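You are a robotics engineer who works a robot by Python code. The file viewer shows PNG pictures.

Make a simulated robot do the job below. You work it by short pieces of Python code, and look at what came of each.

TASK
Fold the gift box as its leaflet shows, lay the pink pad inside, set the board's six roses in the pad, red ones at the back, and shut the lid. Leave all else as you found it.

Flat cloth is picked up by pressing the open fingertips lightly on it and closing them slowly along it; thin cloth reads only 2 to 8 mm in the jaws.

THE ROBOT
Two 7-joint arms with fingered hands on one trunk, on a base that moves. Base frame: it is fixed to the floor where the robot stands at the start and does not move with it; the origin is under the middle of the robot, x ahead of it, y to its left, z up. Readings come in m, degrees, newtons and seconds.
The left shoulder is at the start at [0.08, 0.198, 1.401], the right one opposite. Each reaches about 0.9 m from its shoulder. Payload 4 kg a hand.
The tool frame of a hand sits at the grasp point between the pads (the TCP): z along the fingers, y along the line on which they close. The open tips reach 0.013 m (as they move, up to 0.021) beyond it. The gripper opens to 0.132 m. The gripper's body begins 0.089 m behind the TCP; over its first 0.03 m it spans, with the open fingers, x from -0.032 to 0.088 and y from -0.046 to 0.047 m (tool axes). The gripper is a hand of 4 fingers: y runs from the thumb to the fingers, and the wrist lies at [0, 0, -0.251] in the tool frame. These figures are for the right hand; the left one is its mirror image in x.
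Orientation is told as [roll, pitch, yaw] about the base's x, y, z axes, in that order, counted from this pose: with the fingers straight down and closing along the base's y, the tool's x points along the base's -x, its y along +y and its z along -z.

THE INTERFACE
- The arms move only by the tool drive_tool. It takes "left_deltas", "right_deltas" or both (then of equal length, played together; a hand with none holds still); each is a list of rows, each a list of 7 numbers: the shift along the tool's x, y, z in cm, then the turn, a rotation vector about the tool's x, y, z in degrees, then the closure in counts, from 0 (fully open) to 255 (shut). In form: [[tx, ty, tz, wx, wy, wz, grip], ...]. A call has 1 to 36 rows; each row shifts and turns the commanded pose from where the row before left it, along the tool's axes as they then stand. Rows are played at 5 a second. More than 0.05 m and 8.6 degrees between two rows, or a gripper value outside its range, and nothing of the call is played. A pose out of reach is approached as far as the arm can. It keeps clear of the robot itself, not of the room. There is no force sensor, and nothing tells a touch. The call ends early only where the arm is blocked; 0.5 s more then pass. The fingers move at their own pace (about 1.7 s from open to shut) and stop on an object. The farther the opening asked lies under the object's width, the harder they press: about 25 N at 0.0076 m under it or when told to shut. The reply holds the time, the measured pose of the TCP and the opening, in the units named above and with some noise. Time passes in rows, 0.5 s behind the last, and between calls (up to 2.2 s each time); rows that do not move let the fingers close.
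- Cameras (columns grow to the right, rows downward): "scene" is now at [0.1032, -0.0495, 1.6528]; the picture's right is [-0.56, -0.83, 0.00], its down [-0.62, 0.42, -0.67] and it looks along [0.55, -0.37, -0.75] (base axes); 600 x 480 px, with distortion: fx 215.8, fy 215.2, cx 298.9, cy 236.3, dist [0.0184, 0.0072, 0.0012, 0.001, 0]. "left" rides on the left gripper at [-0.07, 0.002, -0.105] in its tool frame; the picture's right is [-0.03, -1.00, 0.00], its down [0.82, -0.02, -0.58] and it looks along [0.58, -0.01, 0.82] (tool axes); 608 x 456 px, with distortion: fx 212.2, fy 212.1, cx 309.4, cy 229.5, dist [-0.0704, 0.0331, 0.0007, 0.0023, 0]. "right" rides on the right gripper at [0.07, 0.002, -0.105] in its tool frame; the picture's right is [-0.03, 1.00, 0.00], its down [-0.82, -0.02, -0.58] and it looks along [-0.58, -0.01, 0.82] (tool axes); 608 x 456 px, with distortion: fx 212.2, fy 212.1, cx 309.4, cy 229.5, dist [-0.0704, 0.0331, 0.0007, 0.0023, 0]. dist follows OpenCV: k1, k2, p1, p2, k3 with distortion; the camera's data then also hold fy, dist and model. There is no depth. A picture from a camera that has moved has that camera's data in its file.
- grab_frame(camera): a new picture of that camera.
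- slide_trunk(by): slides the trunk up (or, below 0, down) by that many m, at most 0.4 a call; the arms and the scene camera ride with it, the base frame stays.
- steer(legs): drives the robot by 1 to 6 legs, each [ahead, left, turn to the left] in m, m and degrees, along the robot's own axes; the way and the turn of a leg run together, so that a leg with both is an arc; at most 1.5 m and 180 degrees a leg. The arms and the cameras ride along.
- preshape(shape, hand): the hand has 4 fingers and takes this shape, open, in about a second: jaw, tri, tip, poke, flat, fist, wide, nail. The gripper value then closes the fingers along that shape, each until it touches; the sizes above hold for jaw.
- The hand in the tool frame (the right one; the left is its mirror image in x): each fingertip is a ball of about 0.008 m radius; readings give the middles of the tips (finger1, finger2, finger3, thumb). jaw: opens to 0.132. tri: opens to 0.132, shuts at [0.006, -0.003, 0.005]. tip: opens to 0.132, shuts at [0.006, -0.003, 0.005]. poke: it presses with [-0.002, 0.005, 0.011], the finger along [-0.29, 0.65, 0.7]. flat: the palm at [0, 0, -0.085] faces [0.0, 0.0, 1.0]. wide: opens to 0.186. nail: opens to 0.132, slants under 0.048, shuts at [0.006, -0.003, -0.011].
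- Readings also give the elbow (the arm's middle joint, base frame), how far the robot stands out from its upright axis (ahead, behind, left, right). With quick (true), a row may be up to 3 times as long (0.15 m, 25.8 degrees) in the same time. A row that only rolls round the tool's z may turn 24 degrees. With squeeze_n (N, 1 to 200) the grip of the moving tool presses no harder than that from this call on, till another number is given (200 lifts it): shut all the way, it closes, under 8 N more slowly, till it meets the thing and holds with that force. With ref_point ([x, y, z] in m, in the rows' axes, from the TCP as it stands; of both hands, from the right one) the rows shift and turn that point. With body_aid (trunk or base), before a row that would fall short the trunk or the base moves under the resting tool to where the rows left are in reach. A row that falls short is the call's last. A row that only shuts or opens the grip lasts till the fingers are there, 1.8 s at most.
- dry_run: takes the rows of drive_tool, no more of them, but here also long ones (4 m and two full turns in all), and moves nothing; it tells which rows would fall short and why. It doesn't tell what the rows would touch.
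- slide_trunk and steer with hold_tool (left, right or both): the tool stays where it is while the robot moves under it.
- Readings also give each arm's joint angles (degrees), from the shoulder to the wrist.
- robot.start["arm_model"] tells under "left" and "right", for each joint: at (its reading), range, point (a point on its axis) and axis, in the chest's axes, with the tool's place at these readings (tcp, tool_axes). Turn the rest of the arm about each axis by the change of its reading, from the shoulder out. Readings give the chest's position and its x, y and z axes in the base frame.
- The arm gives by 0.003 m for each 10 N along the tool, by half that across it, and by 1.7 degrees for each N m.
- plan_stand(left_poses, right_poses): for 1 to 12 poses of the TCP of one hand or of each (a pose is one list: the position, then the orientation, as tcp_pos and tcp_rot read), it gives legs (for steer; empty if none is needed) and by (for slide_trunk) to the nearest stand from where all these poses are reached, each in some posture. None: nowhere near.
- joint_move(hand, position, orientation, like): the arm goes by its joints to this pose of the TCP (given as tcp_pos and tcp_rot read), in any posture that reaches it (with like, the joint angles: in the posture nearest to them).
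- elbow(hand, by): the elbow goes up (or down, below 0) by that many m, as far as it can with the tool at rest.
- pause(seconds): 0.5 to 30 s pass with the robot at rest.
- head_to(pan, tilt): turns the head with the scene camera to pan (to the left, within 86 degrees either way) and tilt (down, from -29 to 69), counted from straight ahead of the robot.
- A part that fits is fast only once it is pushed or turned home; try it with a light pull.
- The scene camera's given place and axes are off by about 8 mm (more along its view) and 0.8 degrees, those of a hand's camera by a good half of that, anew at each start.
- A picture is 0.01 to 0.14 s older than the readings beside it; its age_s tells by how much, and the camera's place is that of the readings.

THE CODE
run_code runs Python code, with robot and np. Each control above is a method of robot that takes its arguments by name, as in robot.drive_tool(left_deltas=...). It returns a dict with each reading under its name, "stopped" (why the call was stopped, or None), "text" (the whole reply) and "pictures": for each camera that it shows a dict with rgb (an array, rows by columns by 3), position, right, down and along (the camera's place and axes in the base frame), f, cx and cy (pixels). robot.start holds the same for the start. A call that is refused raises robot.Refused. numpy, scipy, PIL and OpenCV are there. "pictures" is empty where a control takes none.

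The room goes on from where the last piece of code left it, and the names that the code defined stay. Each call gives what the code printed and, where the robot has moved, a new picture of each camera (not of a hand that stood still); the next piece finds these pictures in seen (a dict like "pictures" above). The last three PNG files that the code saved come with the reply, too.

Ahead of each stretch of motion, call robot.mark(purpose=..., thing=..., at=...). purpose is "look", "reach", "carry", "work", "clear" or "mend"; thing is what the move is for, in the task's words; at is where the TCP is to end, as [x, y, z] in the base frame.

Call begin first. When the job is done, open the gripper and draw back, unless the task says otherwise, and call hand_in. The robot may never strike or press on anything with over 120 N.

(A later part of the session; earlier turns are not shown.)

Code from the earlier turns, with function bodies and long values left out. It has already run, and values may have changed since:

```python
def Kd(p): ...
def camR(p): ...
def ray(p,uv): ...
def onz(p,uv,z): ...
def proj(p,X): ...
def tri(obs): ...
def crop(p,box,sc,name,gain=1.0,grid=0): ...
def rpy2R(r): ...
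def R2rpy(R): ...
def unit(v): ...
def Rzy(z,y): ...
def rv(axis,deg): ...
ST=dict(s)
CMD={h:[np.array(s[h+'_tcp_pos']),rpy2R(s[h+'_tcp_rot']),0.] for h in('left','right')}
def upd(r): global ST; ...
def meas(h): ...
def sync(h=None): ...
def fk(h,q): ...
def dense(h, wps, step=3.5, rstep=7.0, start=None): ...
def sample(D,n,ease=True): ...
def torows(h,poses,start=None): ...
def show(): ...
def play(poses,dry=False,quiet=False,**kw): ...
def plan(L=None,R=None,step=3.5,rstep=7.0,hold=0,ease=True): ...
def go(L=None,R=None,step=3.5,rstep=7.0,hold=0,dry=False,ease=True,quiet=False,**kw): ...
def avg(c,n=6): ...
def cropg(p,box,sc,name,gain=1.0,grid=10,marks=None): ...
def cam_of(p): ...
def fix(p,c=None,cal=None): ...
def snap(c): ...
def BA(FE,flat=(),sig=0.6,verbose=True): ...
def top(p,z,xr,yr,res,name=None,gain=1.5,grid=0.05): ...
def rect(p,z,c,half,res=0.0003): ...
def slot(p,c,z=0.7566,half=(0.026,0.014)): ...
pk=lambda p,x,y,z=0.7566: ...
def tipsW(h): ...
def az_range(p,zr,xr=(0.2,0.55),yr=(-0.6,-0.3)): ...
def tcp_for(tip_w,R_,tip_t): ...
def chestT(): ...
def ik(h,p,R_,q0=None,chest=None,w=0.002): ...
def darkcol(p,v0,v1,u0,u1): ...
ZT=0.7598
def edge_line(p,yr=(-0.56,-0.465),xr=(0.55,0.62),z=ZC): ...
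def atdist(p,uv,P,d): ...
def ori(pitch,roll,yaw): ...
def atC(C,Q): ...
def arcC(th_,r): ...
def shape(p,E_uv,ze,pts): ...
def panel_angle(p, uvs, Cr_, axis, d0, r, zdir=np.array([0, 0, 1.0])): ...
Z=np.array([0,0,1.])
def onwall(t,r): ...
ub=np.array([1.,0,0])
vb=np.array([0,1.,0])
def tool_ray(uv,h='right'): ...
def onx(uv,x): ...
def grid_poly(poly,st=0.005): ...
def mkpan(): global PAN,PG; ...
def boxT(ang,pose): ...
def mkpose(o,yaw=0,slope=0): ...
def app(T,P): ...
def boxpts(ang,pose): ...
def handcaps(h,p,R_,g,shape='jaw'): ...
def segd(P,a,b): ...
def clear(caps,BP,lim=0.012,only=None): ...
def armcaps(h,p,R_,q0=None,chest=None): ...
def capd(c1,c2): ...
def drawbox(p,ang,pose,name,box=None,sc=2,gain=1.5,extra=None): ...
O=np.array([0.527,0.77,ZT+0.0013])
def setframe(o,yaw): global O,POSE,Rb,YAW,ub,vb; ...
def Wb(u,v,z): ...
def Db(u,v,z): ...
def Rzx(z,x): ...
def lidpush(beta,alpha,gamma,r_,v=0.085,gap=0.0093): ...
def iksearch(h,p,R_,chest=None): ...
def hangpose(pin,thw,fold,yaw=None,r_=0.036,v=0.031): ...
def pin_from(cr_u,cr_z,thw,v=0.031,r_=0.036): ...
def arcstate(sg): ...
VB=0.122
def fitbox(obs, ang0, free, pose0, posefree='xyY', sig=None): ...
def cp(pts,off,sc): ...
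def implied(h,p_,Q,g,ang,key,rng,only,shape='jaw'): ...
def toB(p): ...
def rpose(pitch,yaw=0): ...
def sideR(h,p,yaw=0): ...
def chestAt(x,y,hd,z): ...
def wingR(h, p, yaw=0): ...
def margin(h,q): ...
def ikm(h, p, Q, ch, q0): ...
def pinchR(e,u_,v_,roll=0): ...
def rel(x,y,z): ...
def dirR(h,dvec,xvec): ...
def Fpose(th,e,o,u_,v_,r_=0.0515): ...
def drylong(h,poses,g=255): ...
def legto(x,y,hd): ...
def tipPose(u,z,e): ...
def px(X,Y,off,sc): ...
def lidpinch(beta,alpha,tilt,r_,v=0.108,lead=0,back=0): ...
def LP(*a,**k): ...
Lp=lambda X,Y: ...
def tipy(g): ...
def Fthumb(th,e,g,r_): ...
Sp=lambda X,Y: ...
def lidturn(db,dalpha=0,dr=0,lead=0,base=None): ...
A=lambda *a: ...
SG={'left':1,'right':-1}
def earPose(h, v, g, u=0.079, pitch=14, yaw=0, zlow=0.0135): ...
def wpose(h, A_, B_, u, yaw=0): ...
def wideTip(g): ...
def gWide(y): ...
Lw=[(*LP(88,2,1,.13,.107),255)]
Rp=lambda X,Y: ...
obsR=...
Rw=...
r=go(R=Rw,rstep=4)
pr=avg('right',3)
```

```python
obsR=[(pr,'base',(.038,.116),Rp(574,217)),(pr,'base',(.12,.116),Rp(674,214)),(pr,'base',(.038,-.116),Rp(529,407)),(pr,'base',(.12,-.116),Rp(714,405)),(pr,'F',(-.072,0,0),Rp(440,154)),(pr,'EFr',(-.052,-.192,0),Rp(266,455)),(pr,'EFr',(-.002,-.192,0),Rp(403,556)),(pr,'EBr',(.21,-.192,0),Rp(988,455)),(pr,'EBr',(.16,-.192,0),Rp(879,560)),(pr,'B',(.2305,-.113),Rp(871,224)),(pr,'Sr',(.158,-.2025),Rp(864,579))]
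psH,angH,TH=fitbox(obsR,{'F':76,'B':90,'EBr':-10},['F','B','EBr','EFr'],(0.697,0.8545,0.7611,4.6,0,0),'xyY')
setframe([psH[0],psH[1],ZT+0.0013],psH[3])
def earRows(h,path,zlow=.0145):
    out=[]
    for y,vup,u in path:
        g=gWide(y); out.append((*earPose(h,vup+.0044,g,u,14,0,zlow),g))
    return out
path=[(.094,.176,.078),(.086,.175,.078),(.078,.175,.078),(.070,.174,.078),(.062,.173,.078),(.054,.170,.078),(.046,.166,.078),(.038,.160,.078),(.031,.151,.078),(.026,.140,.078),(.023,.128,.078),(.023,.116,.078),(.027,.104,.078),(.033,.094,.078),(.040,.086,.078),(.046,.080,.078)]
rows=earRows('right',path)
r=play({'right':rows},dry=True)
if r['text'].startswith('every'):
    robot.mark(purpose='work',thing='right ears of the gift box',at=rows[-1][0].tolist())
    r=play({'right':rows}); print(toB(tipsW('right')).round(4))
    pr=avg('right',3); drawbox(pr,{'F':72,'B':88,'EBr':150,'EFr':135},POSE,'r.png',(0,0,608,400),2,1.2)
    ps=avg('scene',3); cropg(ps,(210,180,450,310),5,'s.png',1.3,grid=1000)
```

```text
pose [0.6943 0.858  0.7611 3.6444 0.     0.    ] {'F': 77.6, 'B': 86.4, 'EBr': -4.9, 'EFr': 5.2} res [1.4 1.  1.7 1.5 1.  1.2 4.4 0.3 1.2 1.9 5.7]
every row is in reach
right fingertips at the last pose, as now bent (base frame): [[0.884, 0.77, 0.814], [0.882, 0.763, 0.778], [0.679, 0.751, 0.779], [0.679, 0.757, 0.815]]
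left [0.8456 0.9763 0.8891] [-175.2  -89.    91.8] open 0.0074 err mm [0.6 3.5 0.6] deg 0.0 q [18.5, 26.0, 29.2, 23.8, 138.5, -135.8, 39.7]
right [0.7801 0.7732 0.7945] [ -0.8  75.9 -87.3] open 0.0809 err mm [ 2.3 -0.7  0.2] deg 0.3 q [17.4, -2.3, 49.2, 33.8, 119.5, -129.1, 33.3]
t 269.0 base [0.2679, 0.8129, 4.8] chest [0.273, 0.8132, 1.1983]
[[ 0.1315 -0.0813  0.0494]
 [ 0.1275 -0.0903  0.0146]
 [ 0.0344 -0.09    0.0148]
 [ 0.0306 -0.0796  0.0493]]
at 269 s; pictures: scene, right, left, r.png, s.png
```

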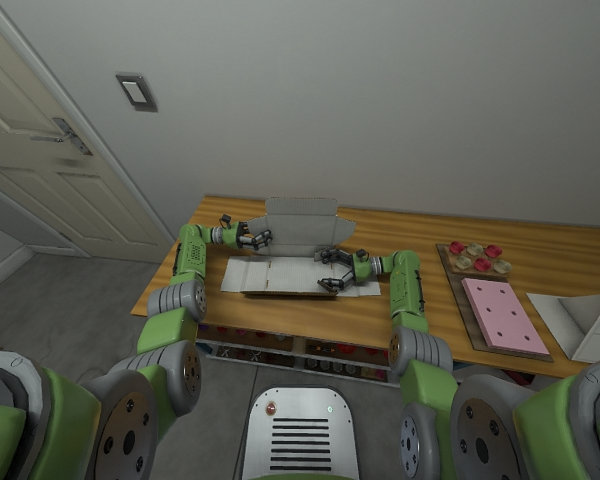

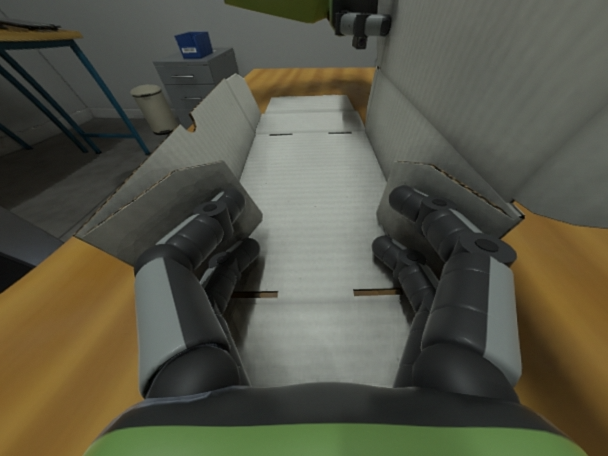

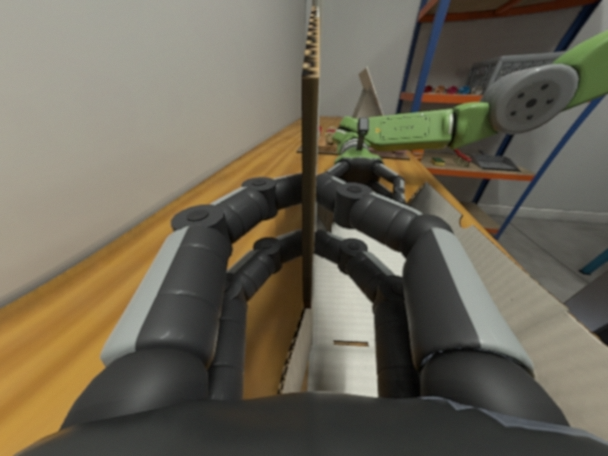

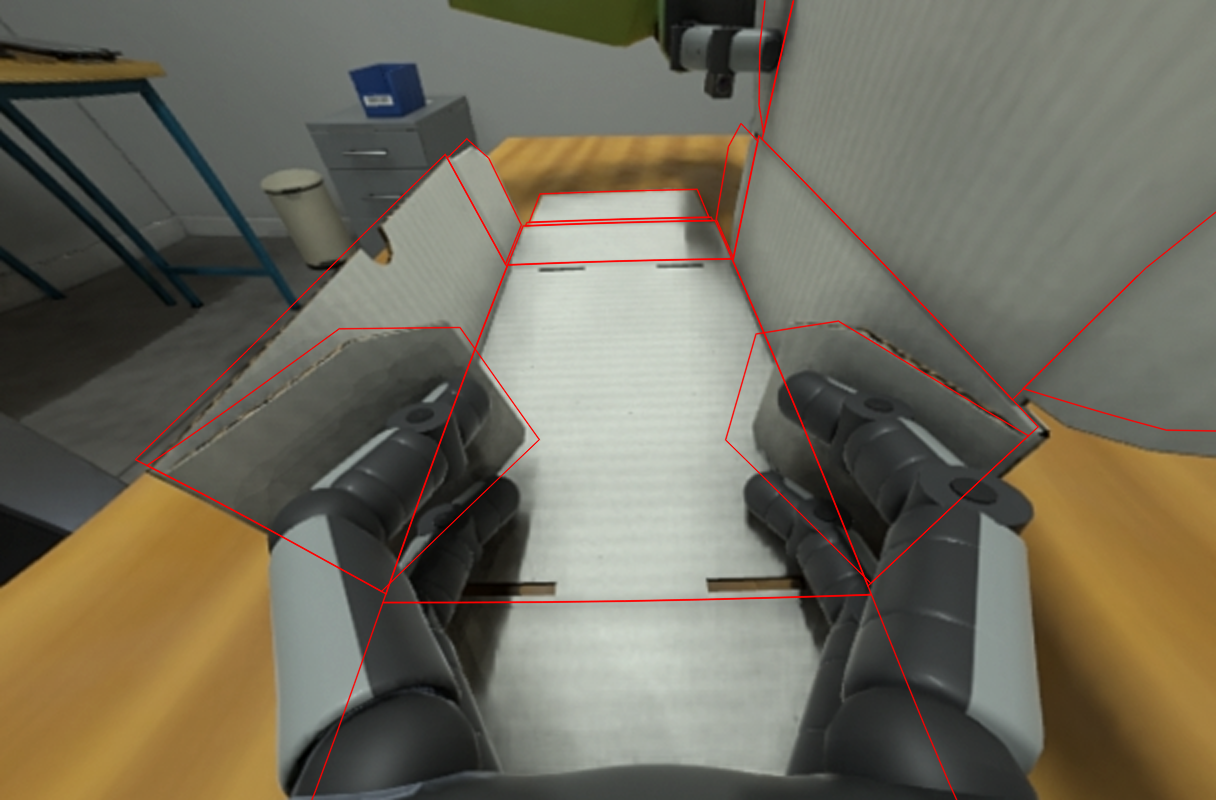

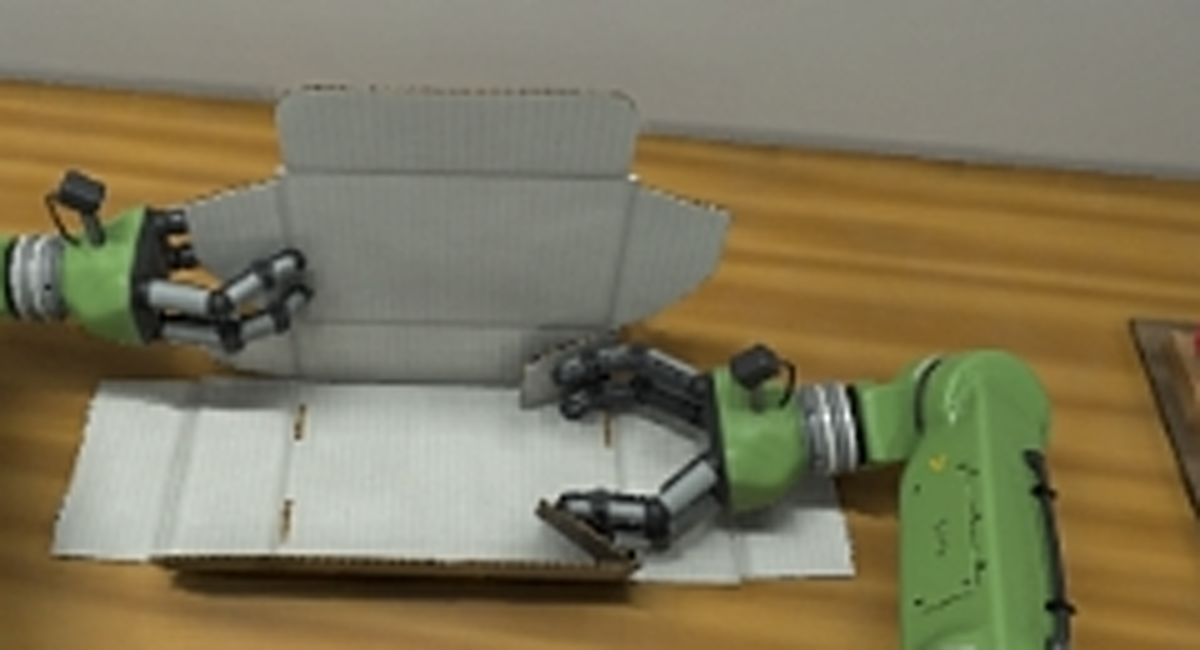

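```python
rows=[tuple(CMD['right'])]*10+earRows('right',[(.046,v,.078) for v in(.088,.10,.118,.14,.165,.19,.21)],.016)
robot.mark(purpose='clear',thing='right ears of the gift box',at=rows[-1][0].tolist())
r=play({'right':rows})
pr=avg('right',3); drawbox(pr,{'F':75,'B':88,'EBr':80,'EFr':70},POSE,'r.png',(0,0,608,400),2,1.2)
ps=avg('scene',3); cropg(ps,(210,180,450,310),5,'s.png',1.3,grid=1000)
```

```text
left [0.8456 0.9761 0.8891] [-176.5  -89.3   93.2] open 0.0074 err mm [0.6 3.3 0.6] deg 0.3 q [18.5, 25.6, 30.5, 22.7, 138.5, -135.8, 39.5]
right [0.7873 0.6443 0.7951] [ -1.1  75.9 -87.6] open 0.0782 err mm [ 1.2  0.1 -0.7] deg 0.3 q [32.2, 14.6, 42.4, 17.6, 130.1, -152.2, 39.4]
t 272.9 base [0.2679, 0.813, 4.8] chest [0.2729, 0.8126, 1.1955]
at 273 s; pictures: scene, right, r.png, s.png
```

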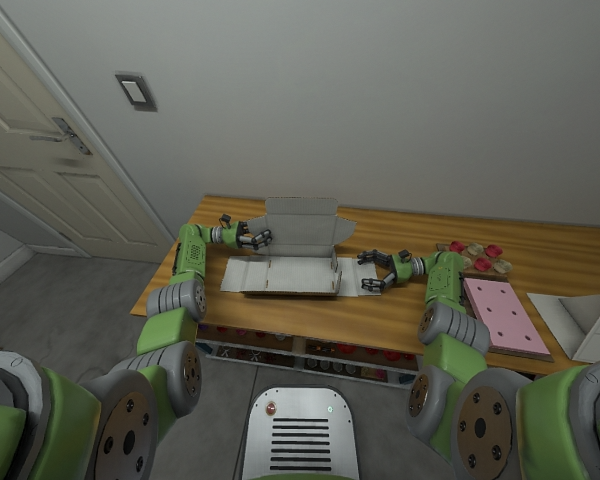

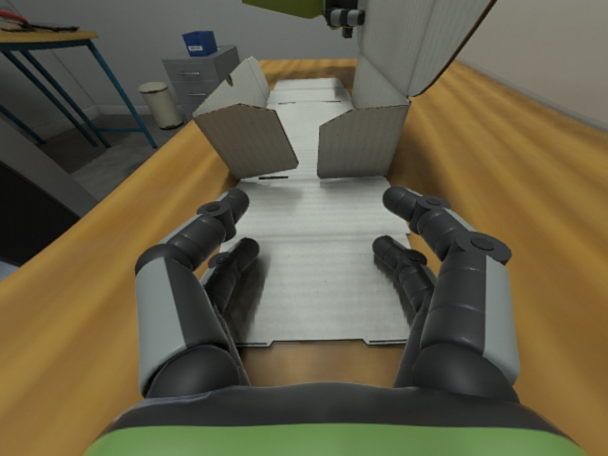

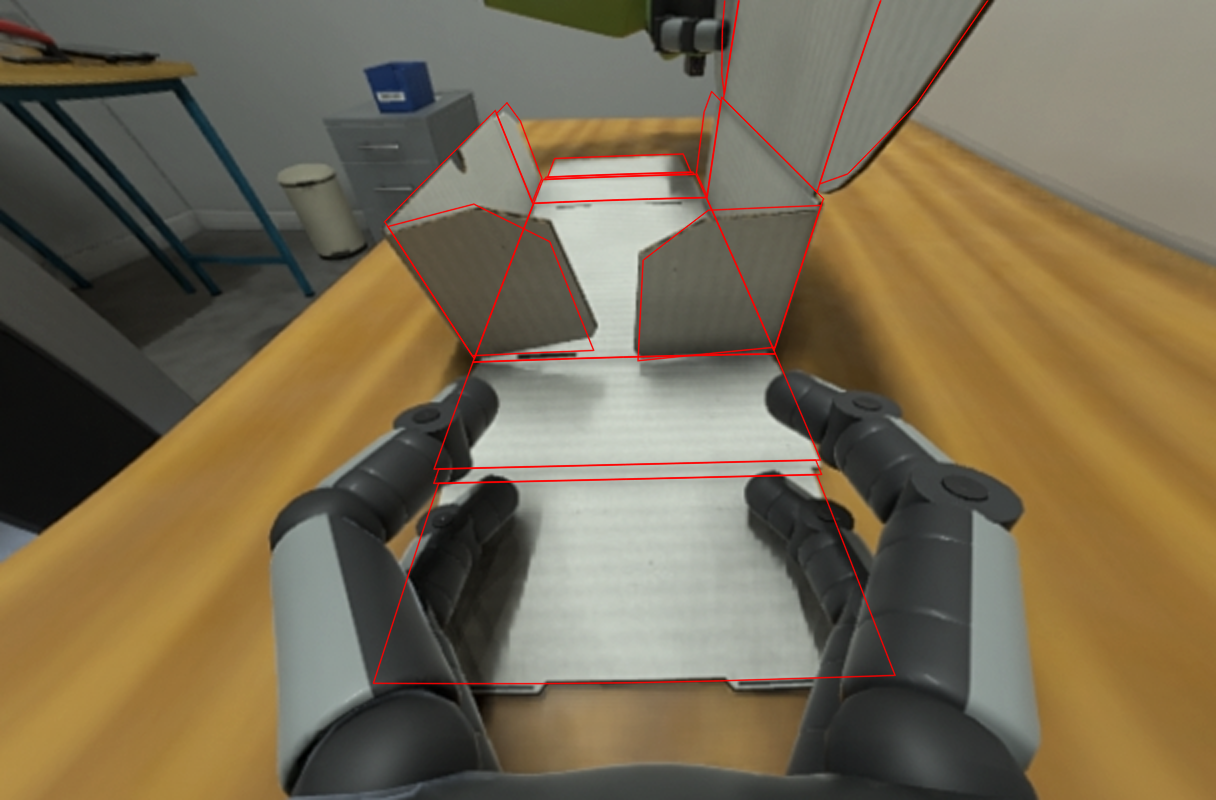

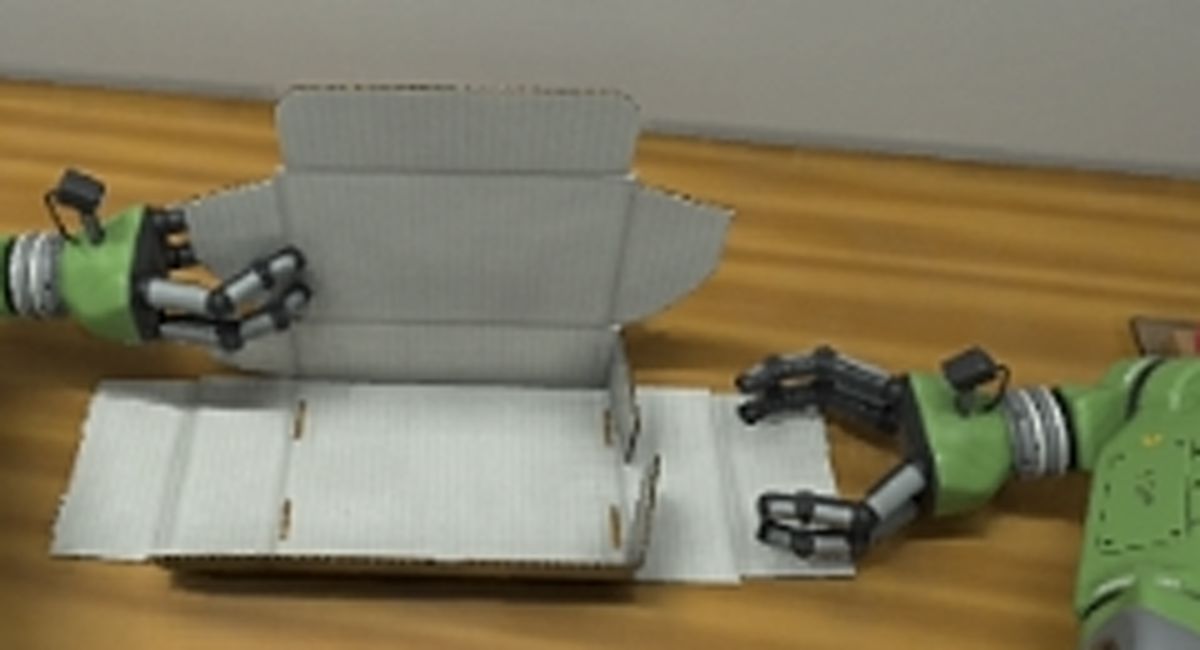

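```python
Rp=lambda X,Y:px(X,Y,(0,0),2)
obsR=[(pr,'base',(.038,.116),Rp(574,206)),(pr,'base',(.12,.116),Rp(664,203)),(pr,'base',(.038,-.116),Rp(547,355)),(pr,'F',(-.072,0,0),Rp(457,150)),(pr,'F',(-.072,-.119,0),Rp(385,226)),(pr,'EFr',(-.052,-.192,0),Rp(552,221)),(pr,'EBr',(.21,-.192,0),Rp(639,252)),(pr,'B',(.2305,-.113),Rp(816,196)),(pr,'Ir',(.054,-.276),Rp(547,684)),(pr,'Ir',(.1055,-.276),Rp(726,681))]
psH,angH,TH=fitbox(obsR,{'F':76,'B':88,'EBr':85,'EFr':78},['F','B','EBr','EFr'],(0.6943,0.858,0.7611,3.6,0,0),'xyY')
setframe([psH[0],psH[1],ZT+0.0013],psH[3])
def H1(h,th,e,v,r_,pitch=75,lift=0):
    a=np.radians(th); Q=rv(vb,-(90-e))@sideR(h,pitch); tip=Wb(0,v,0)+r_*(-np.cos(a)*ub+np.sin(a)*Z)
    return tip-(0.004+lift)*Q[:,2],Q
pL,QL,_=CMD['left']
Lw=[(pL+Z*.002,QL,140),(pL+vb*.088+Z*.004,QL,140),(Wb(.085,.19,.14),sideR('left',28),150),(*H1('left',76,86,.06,.05,72,.06),165),(*H1('left',76,86,.045,.05,75,.035),165),(*H1('left',76,86,.045,.05,75),165,2.0)]
Qw=wingR('right',12,12)
Rw=[(Wb(.07,-.235,.06),sideR('right',16),200),(Wb(.05,-.262,.068),Qw,255)]
PL_=plan(Lw,None,step=3.5,rstep=7)['left']; PR_=plan(None,Rw,step=2,rstep=5)['right']; print(len(PL_),len(PR_))
n=max(len(PL_),len(PR_)); PL_+=[PL_[-1]]*(n-len(PL_)); PR_+=[PR_[-1]]*(n-len(PR_))
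BP=boxpts({'F':76,'B':85,'EBr':85,'EFr':78,'EBl':-12},POSE)
for i in range(4,n,2): print(i,clear(handcaps('left',*PL_[i]),BP,0.012),clear(handcaps('right',*PR_[i],'wide'),BP,0.012))
r=play({'left':PL_,'right':PR_},dry=True)
```

```text
pose [0.6954 0.8577 0.7611 3.5957 0.     0.    ] {'F': 72.5, 'B': 88.9, 'EBr': 88.6, 'EFr': 78.9} res [1.9 1.9 1.9 1.5 2.5 0.7 0.1 1.2 0.8 1.3]
20 21
4 {} {}
6 {'Dl': (4.9, '-f3')} {}
8 {} {}
10 {} {}
12 {} {}
14 {} {}
16 {} {}
18 {} {}
20 {} {}
every row is in reach
left fingertips at the last pose, as now bent (base frame): [[0.688, 0.887, 0.816], [0.687, 0.921, 0.807], [0.674, 0.92, 0.805], [0.676, 0.886, 0.815]]
right fingertips at the last pose, as now bent (base frame): [[0.748, 0.616, 0.874], [0.784, 0.61, 0.874], [0.78, 0.591, 0.782], [0.745, 0.596, 0.782]]
at 273 s; pictures: scene
```

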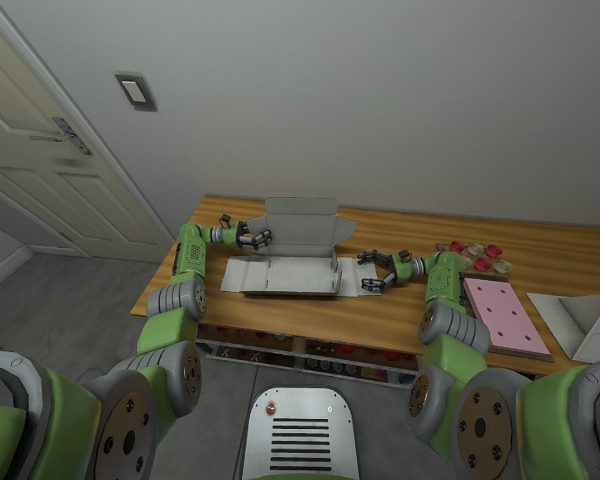

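```python
Lw=[(pL+Z*.002+ub*.004,QL,140),(pL+vb*.095+Z*.004+ub*.004,QL,140),(Wb(.085,.195,.14),sideR('left',28),150),(*H1('left',73,83,.06,.05,72,.06),165),(*H1('left',73,83,.045,.05,75,.035),165),(*H1('left',73,83,.045,.05,75),165,2.0)]
PL_=plan(Lw,None,step=3.5,rstep=7)['left']; n=max(len(PL_),len(PR_)); PL_+=[PL_[-1]]*(n-len(PL_)); PR_+=[PR_[-1]]*(n-len(PR_))
robot.mark(purpose='reach',thing='front wall of the gift box',at=Lw[-1][0].tolist())
r=play({'left':PL_,'right':PR_})
ANG={'F':73,'B':85,'EBr':88,'EFr':79,'EBl':-12}
pr=avg('right',3); drawbox(pr,ANG,POSE,'r.png',(0,0,608,400),2,1.2)
pl=avg('left',3); drawbox(pl,ANG,POSE,'l.png',(0,0,608,400),2,1.2)
```

```text
left [0.6773 0.9046 0.8118] [  7.1 -14.7 -87.7] open 0.0473 err mm [-0.2  1.9 -1. ] deg 0.6 q [-14.0, -27.0, 55.0, 93.6, 70.8, -143.9, 75.2]
right [0.7635 0.5993 0.8283] [77.7  0.3 -8.4] open 0.0 err mm [ 1.8 -0.  -0.8] deg 0.4 q [41.6, 1.2, 42.3, 42.2, 142.9, -158.3, -32.0]
t 278.9 base [0.2679, 0.8129, 4.8] chest [0.2727, 0.8119, 1.2063]
at 279 s; pictures: scene, right, left, r.png, l.png
```

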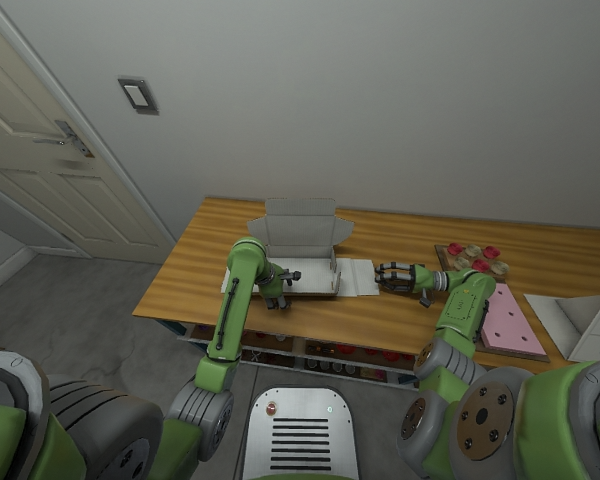

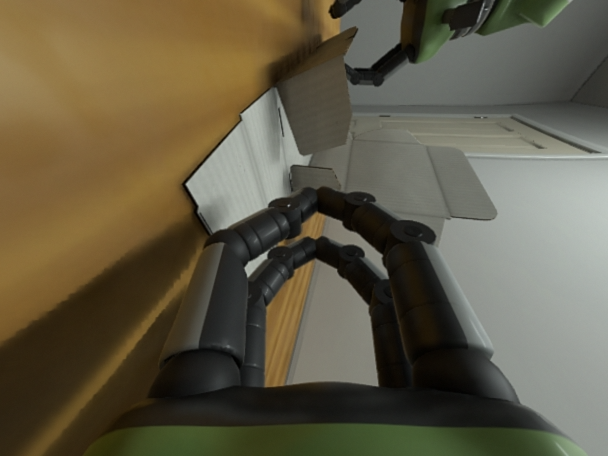

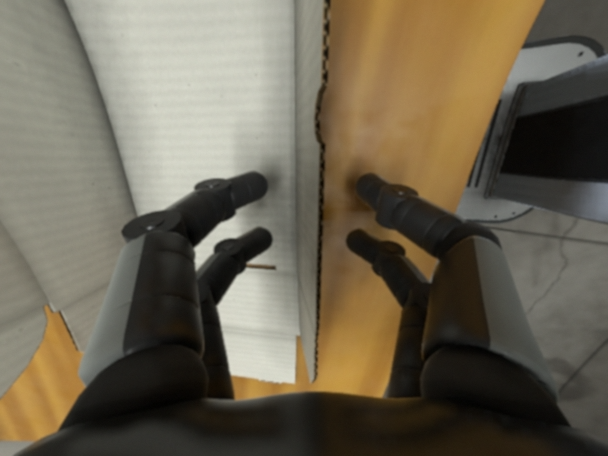

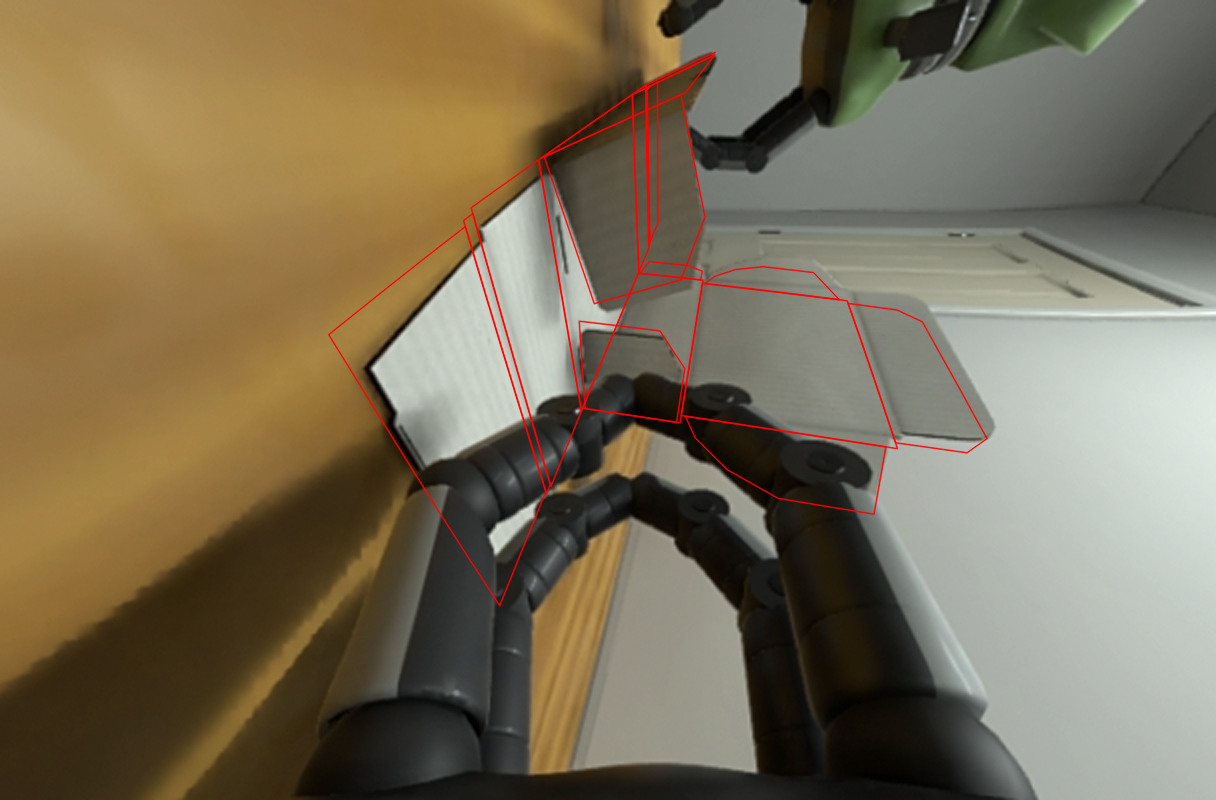

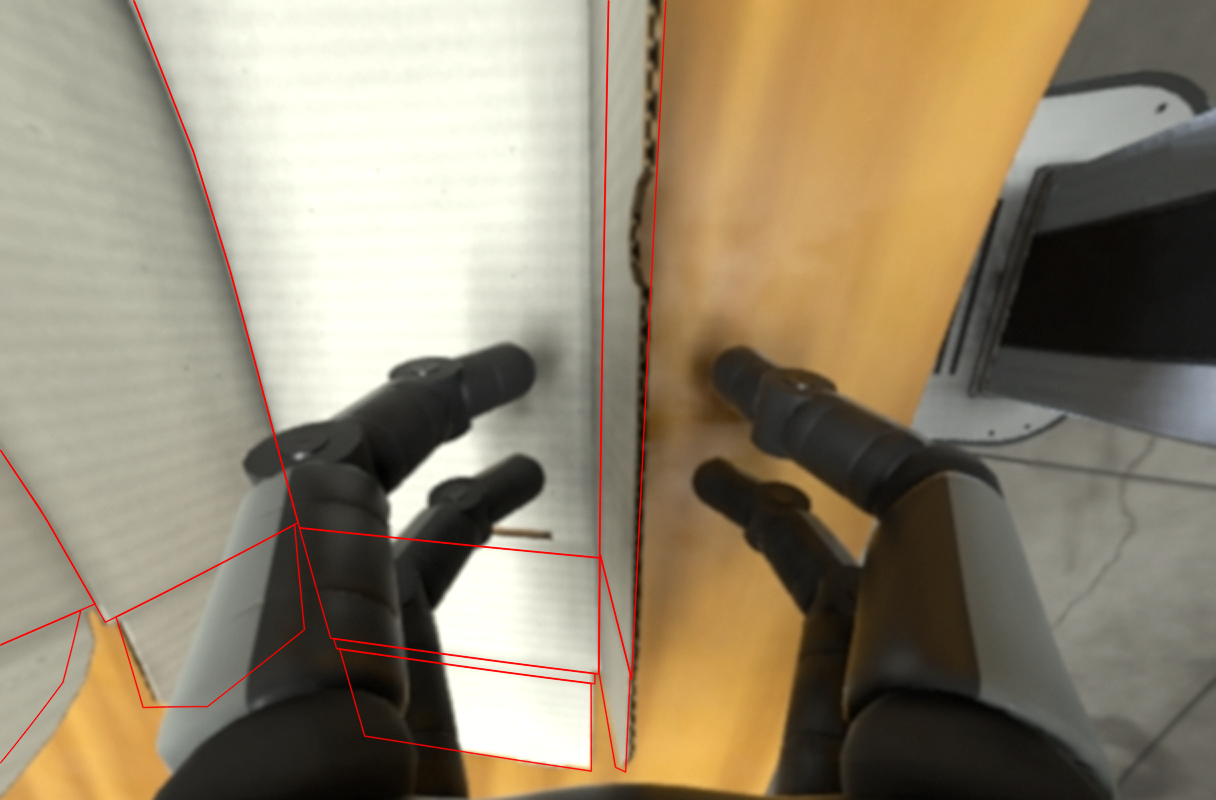

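```python
P2=lambda X,Y:px(X,Y,(0,0),2)
obs=[(pr,'Ir',(.0068,-.276),P2(369,370)),(pr,'Sr',(0,-.2025),P2(480,230)),(pr,'base',(.038,-.116),P2(562,244)),(pr,'EBr',(.21,-.192,0),P2(661,336)),(pr,'EBr',(.16,-.192,0),P2(583,330)),(pr,'L',(.3835,-.111),P2(898,438)),(pr,'L',(.3835,.111),P2(853,295)),(pr,'EFr',(-.002,-.192,0),P2(603,311)),
(pl,'F',(-.072,.012,0),P2(646,289)),(pl,'F',(-.072,-.012,0),P2(650,168)),(pl,'Il',(.0068,.276),P2(590,767)),(pl,'Sl',(0,.2025),P2(600,671)),(pl,'B',(.2305,.113),P2(91,607)),(pl,'base',(.022,.116),P2(551,536))]
psH,angH,TH=fitbox(obs,ANG,['F','B','L','EBr','EFr'],(0.697,0.8577,0.7611,4.6,0,0),'xyY')
a_=fitbox(obs[:8],ANG,['B','EBr','EFr'],(0.697,0.8577,0.7611,4.6,0,0),'xyY')
a_=fitbox(obs[8:],ANG,['F','B'],(0.697,0.8577,0.7611,4.6,0,0),'xyY')
```

```text
pose [0.6977 0.8545 0.7611 4.4309 0.     0.    ] {'F': 72.1, 'B': 83.5, 'L': 5.4, 'EBr': 89.4, 'EFr': 82.3} res [13.1  8.   2.6  1.3  1.5  2.7  1.6  2.8  2.5  0.2  0.8  5.   0.8  0.7]
pose [0.6994 0.8625 0.7611 4.8571 0.     0.    ] {'B': 86.4, 'EBr': 85.3, 'EFr': 80.6} res [0.9 2.5 0.9 1.8 2.1 1.6 2.9 2.1]
pose [0.6989 0.854  0.7611 4.8211 0.     0.    ] {'F': 71.2, 'B': 83.1} res [0.7 1.6 0.6 4.6 0.2 0.4]
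at 279 s; pictures: none, as the robot has not moved
```

```python
setframe([0.699,0.857,ZT+0.0013],4.8)
pH,QH=H1('left',72,83,.045,.05,75)
O0=O.copy(); SH=0.04
def tipped(s,pitch,roll,shift,O_=None):
    piv=(O0 if O_ is None else O_)+0.152*ub+s*0.276*vb; Rr=rv(ub,-s*roll)@rv(vb,pitch)
    T=np.eye(4); T[:3,:3]=Rr; T[:3,3]=piv-Rr@piv+s*shift*vb; return T
def liftpose(s,pitch,roll,shift,pH,QH):
    T=tipped(s,pitch,roll,shift); tip=app(T,pH+0.004*QH[:,2]); Q=rv(ub,-s*roll)@rv(vb,pitch*.45)@QH
    return tip-0.004*Q[:,2],Q
Lw0=[(pH,QH,255)]
Lw=[(*liftpose(1,4,1,.022,pH,QH),255,1.2),(*liftpose(1,9,3,.036,pH,QH),255,1.5),(*liftpose(1,15,5.5,SH,pH,QH),255,1.5)]
for a in[(4,1,.022),(9,3,.036),(15,5.5,SH)]:
    T=tipped(1,*a)@POSE; print(toB(app(T,[[.035,-.276,0],[.07,-.276,0]])).round(3).tolist(),clear(handcaps('right',*CMD['right']),boxpts(ANG,T),0.03))
r=go(L=Lw0+Lw,dry=True)
if r['text'].startswith('every'):
    robot.mark(purpose='work',thing='gift box, tipped to get under its right side panel',at=Lw[-1][0].tolist())
    P0=plan(Lw0,hold=2)['left']; sv=list(CMD['left']); CMD['left']=list(P0[-1]); P1=plan(Lw)['left']; CMD['left']=sv
    r=play({'left':P0+P1}); print(ST['left_fingertips'])
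    TL=tipped(1,15,5.5,SH)@POSE
    pr=avg('right',3); drawbox(pr,ANG,TL,'r.png',(0,0,608,400),2,1.2)
    ps=avg('scene',3); drawbox(ps,ANG,TL,'s.png',(190,170,450,330),4.5,1.2)
```

```text
[[0.035, -0.254, 0.018], [0.07, -0.254, 0.015]] {'Ir': (24.6, '+t2'), 'bench': (28.5, '+t1')}
[[0.036, -0.238, 0.047], [0.071, -0.239, 0.042]] {'Ir': (10.1, '+t3'), 'bench': (28.5, '+t1')}
[[0.039, -0.231, 0.083], [0.073, -0.231, 0.074]] {'Ir': (14.9, '+f3'), 'bench': (28.5, '+t1')}
every row is in reach
left fingertips at the last pose, as now bent (base frame): [[0.727, 0.939, 0.877], [0.724, 0.972, 0.865], [0.663, 0.967, 0.865], [0.664, 0.933, 0.877]]
left [0.6944 0.9535 0.8757] [  0.2 -20.2 -85.1] open 0.0017 err mm [ 0.9  0.6 -0.1] deg 0.3 q [-1.0, -31.4, 84.1, 66.7, 92.7, -159.2, 81.6]
right [0.7637 0.5994 0.8282] [77.7  0.3 -8.4] open 0.0 err mm [ 2.   0.1 -0.9] deg 0.4 q [41.6, 2.4, 39.1, 44.5, 143.2, -158.5, -31.6]
t 282.0 base [0.2679, 0.813, 4.8] chest [0.2731, 0.8124, 1.211]
[[-0.0178, 0.006, 0.0041], [0.0176, 0.0088, 0.0043], [0.0182, -0.0047, 0.0028], [-0.0179, -0.0069, 0.0047]]
at 282 s; pictures: scene, left, r.png, s.png
```

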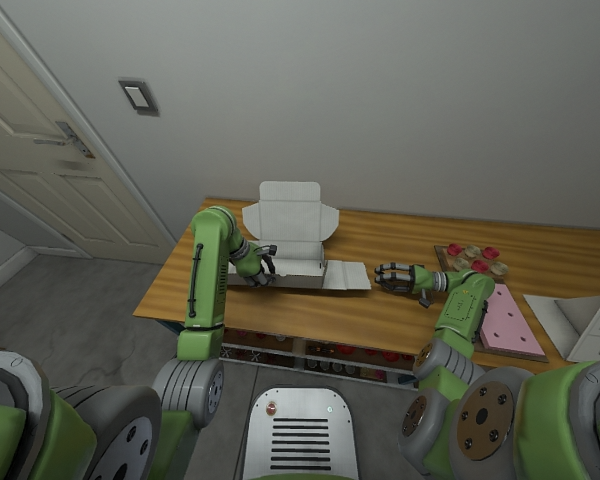

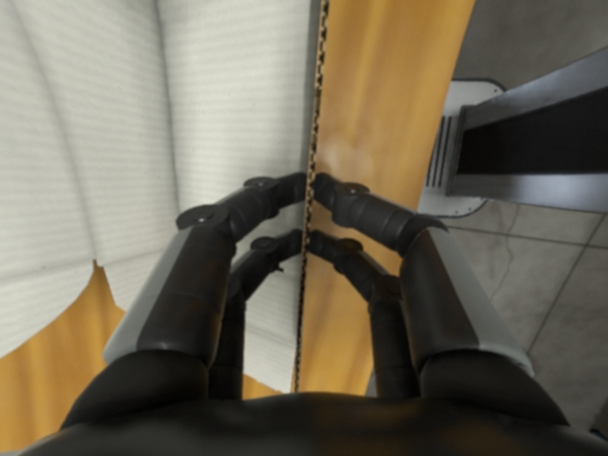

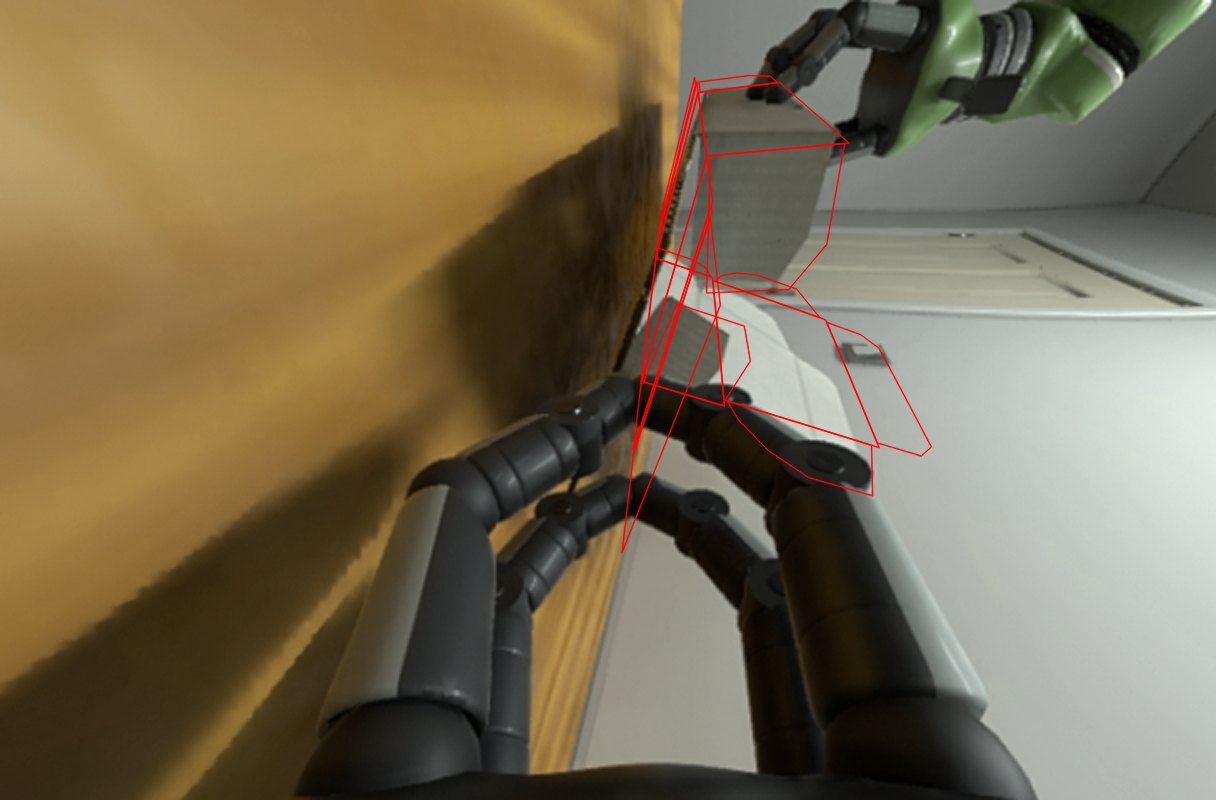

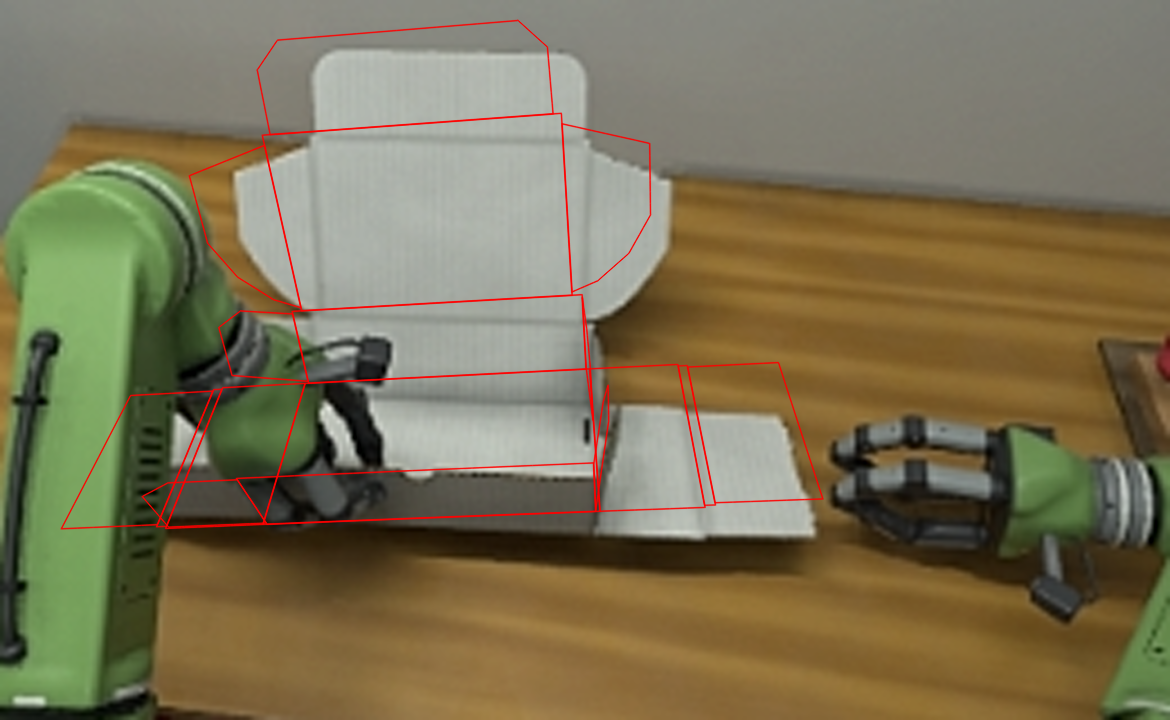

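```python
Sp=lambda X,Y:px(X,Y,(190,170),4.5)
cropg(pr,(270,20,440,260),4.2,'r.png',1.4,grid=20)
pl=avg('left',3)
obs=[(ps,'Ir',(.0068,-.276),Sp(815,536)),(ps,'Ir',(.152,-.276),Sp(780,417)),(ps,'Sr',(0,-.2025),Sp(706,539)),(ps,'base',(0,-.122),Sp(598,535)),(ps,'F',(-.072,-.119,0),Sp(594,477)),(ps,'F',(-.072,0,0),Sp(420,471)),(ps,'B',(.2305,-.113),Sp(587,323)),(ps,'Dr',(.3555,-.174),Sp(672,181)),(ps,'Dl',(.3555,.174),Sp(234,172)),(ps,'L',(.3835,-.111),Sp(587,142)),(ps,'L',(.3835,.111),Sp(311,136)),
(pr,'F',(-.072,-.119,0),P2(832,132)),(pr,'EBr',(.16,-.192,0),P2(670,297)),(pr,'EBr',(.21,-.192,0),P2(729,333)),(pl,'B',(.2305,.113),A(94,259)),(pl,'F',(-.072,.012,0),A(316,141)),(pl,'F',(-.072,-.012,0),A(321,85))]
psH,angH,TH=fitbox(obs,ANG,['F','B','EBr'],(0.70,0.90,0.82,3,22,0),'xyzYSR')
TT=boxT(angH,TH); print('wing edge',toB(app(TT['Ir'],[[.0068,-.276,0],[.035,-.276,0],[.07,-.276,0],[.152,-.276,0]])).round(3).tolist(),'back',toB(app(TH,[[.158,-.122,0],[.158,.122,0]])).round(3).tolist())
drawbox(pr,angH,TH,'r2.png',(200,0,500,300),3.5,1.2)
```

```text
pose [ 0.6927  0.8992  0.8221  0.9426 18.4194 -2.6527] {'F': 75.9, 'B': 74.4, 'EBr': 89.6} res [1.5 1.3 1.8 0.7 1.2 0.3 0.8 2.  1.1 1.6 0.9 0.3 1.3 0.8 0.3 3.2 0.8]
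wing edge [[-0.011, -0.233, 0.071], [0.016, -0.235, 0.062], [0.049, -0.237, 0.051], [0.127, -0.242, 0.025]] back [[0.14, -0.089, 0.016], [0.153, 0.154, 0.006]]
at 282 s; pictures: r.png, r2.png
```

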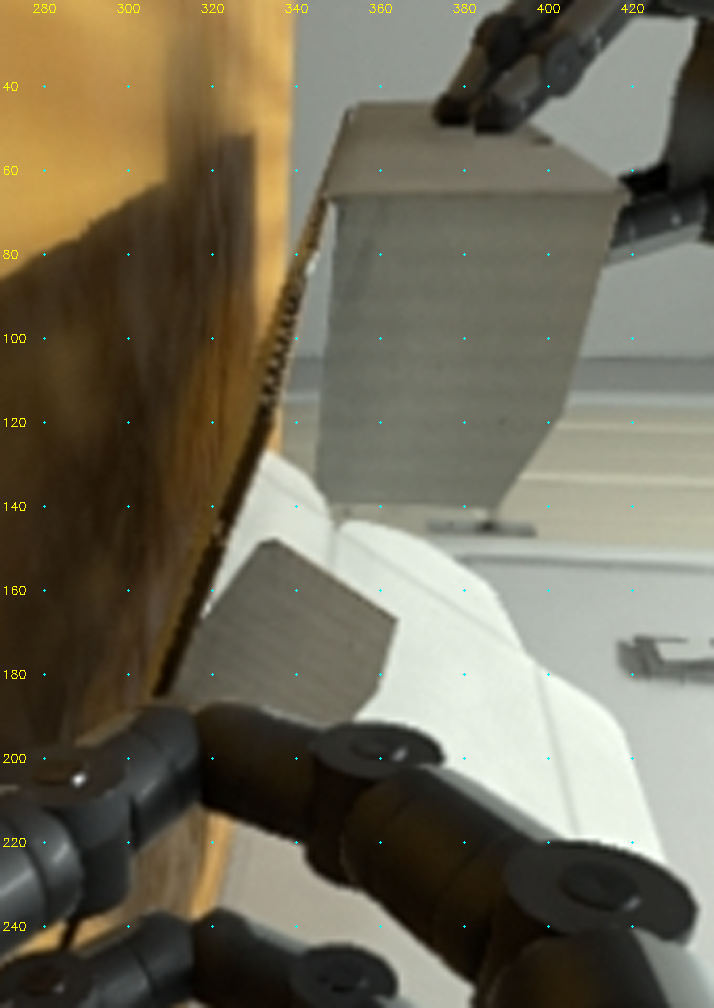

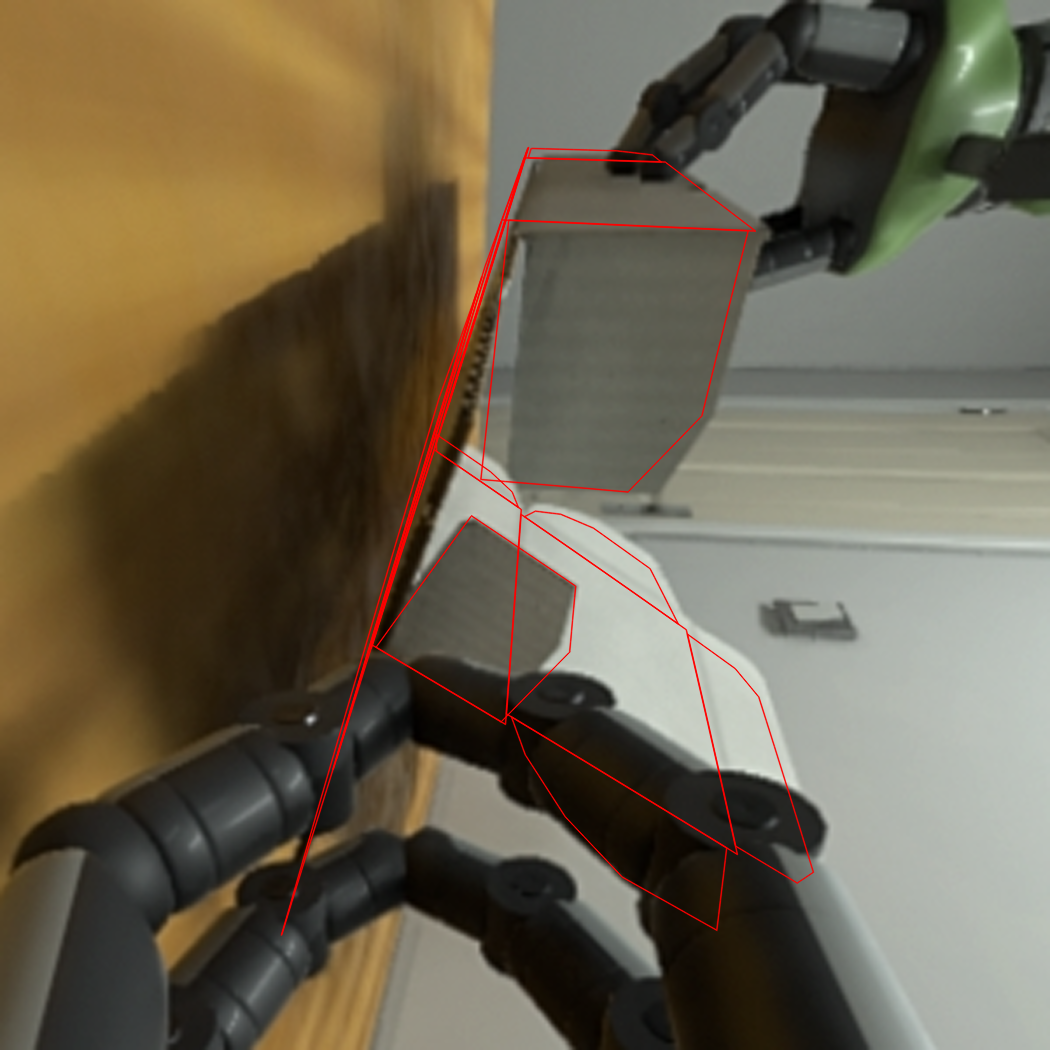

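```python
pL,QL,_=CMD['left']
Lw1=[(pL+Z*.018,QL,255)]
Qw=wingR('right',17,15)
def tipAt(p,Q): return p-0.005*Q[:,2]
Rw1=[(tipAt(Wb(.028,-.252,.047),Qw),Qw,255),(tipAt(Wb(.026,-.221,.046),Qw),Qw,255,1.5)]
print([clear(handcaps('right',*w[:3]),{},0.02) for w in Rw1])
setframe(O0+SH*vb,4.8)
Lw2=[(*H1('left',86,89,.045,.062,74),255,1.6),(*H1('left',89,90,.045,.047,75),255,1.0)]
def wtip(h,th,r_,u,pitch,yaw):
    Q=wingR(h,pitch,yaw); a=np.radians(th); return tipAt(Wb(u,SG[h]*(VB+r_*np.cos(a)),r_*np.sin(a)),Q),Q
Rw2=[(*wtip('right',24,.134,.04,16,14),255),(*wtip('right',30,.130,.05,15,12),255)]
r=go(L=Lw1+Lw2,R=Rw1+Rw2,dry=True)
if r['text'].startswith('every'):
    robot.mark(purpose='work',thing='right side wall of the gift box',at=Rw2[-1][0].tolist())
    r=go(L=Lw1,R=Rw1,step=2,quiet=True)
    pr=avg('right',2); cropg(pr,(200,0,500,300),3,'r0.png',1.3,grid=1000)
    ps=avg('scene',2); cropg(ps,(200,170,450,330),4,'s0.png',1.3,grid=1000)
    show()
```

```text
[{'bench': (13.2, '+t1')}, {'bench': (12.2, '+t1')}]
every row is in reach
left fingertips at the last pose, as now bent (base frame): [[0.7, 0.926, 0.813], [0.699, 0.961, 0.803], [0.687, 0.96, 0.804], [0.688, 0.925, 0.813]]
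right fingertips at the last pose, as now bent (base frame): [[0.749, 0.67, 0.831], [0.785, 0.665, 0.83], [0.785, 0.663, 0.821], [0.749, 0.667, 0.822]]
left [0.6945 0.9563 0.8947] [  0.2 -19.8 -85.1] open 0.0018 err mm [1.  3.4 0.9] deg 0.7 q [-1.0, -33.2, 91.4, 61.9, 94.8, -161.8, 84.2]
right [0.7442 0.634  0.8075] [ 72.8   0.2 -10.2] open 0.0 err mm [ 1.6 -0.2 -1.1] deg 0.3 q [39.3, -7.5, 38.9, 59.1, 132.7, -149.1, -35.8]
t 283.5 base [0.2679, 0.813, 4.8] chest [0.2725, 0.8123, 1.2058]
at 283 s; pictures: scene, right, left, r0.png, s0.png
```

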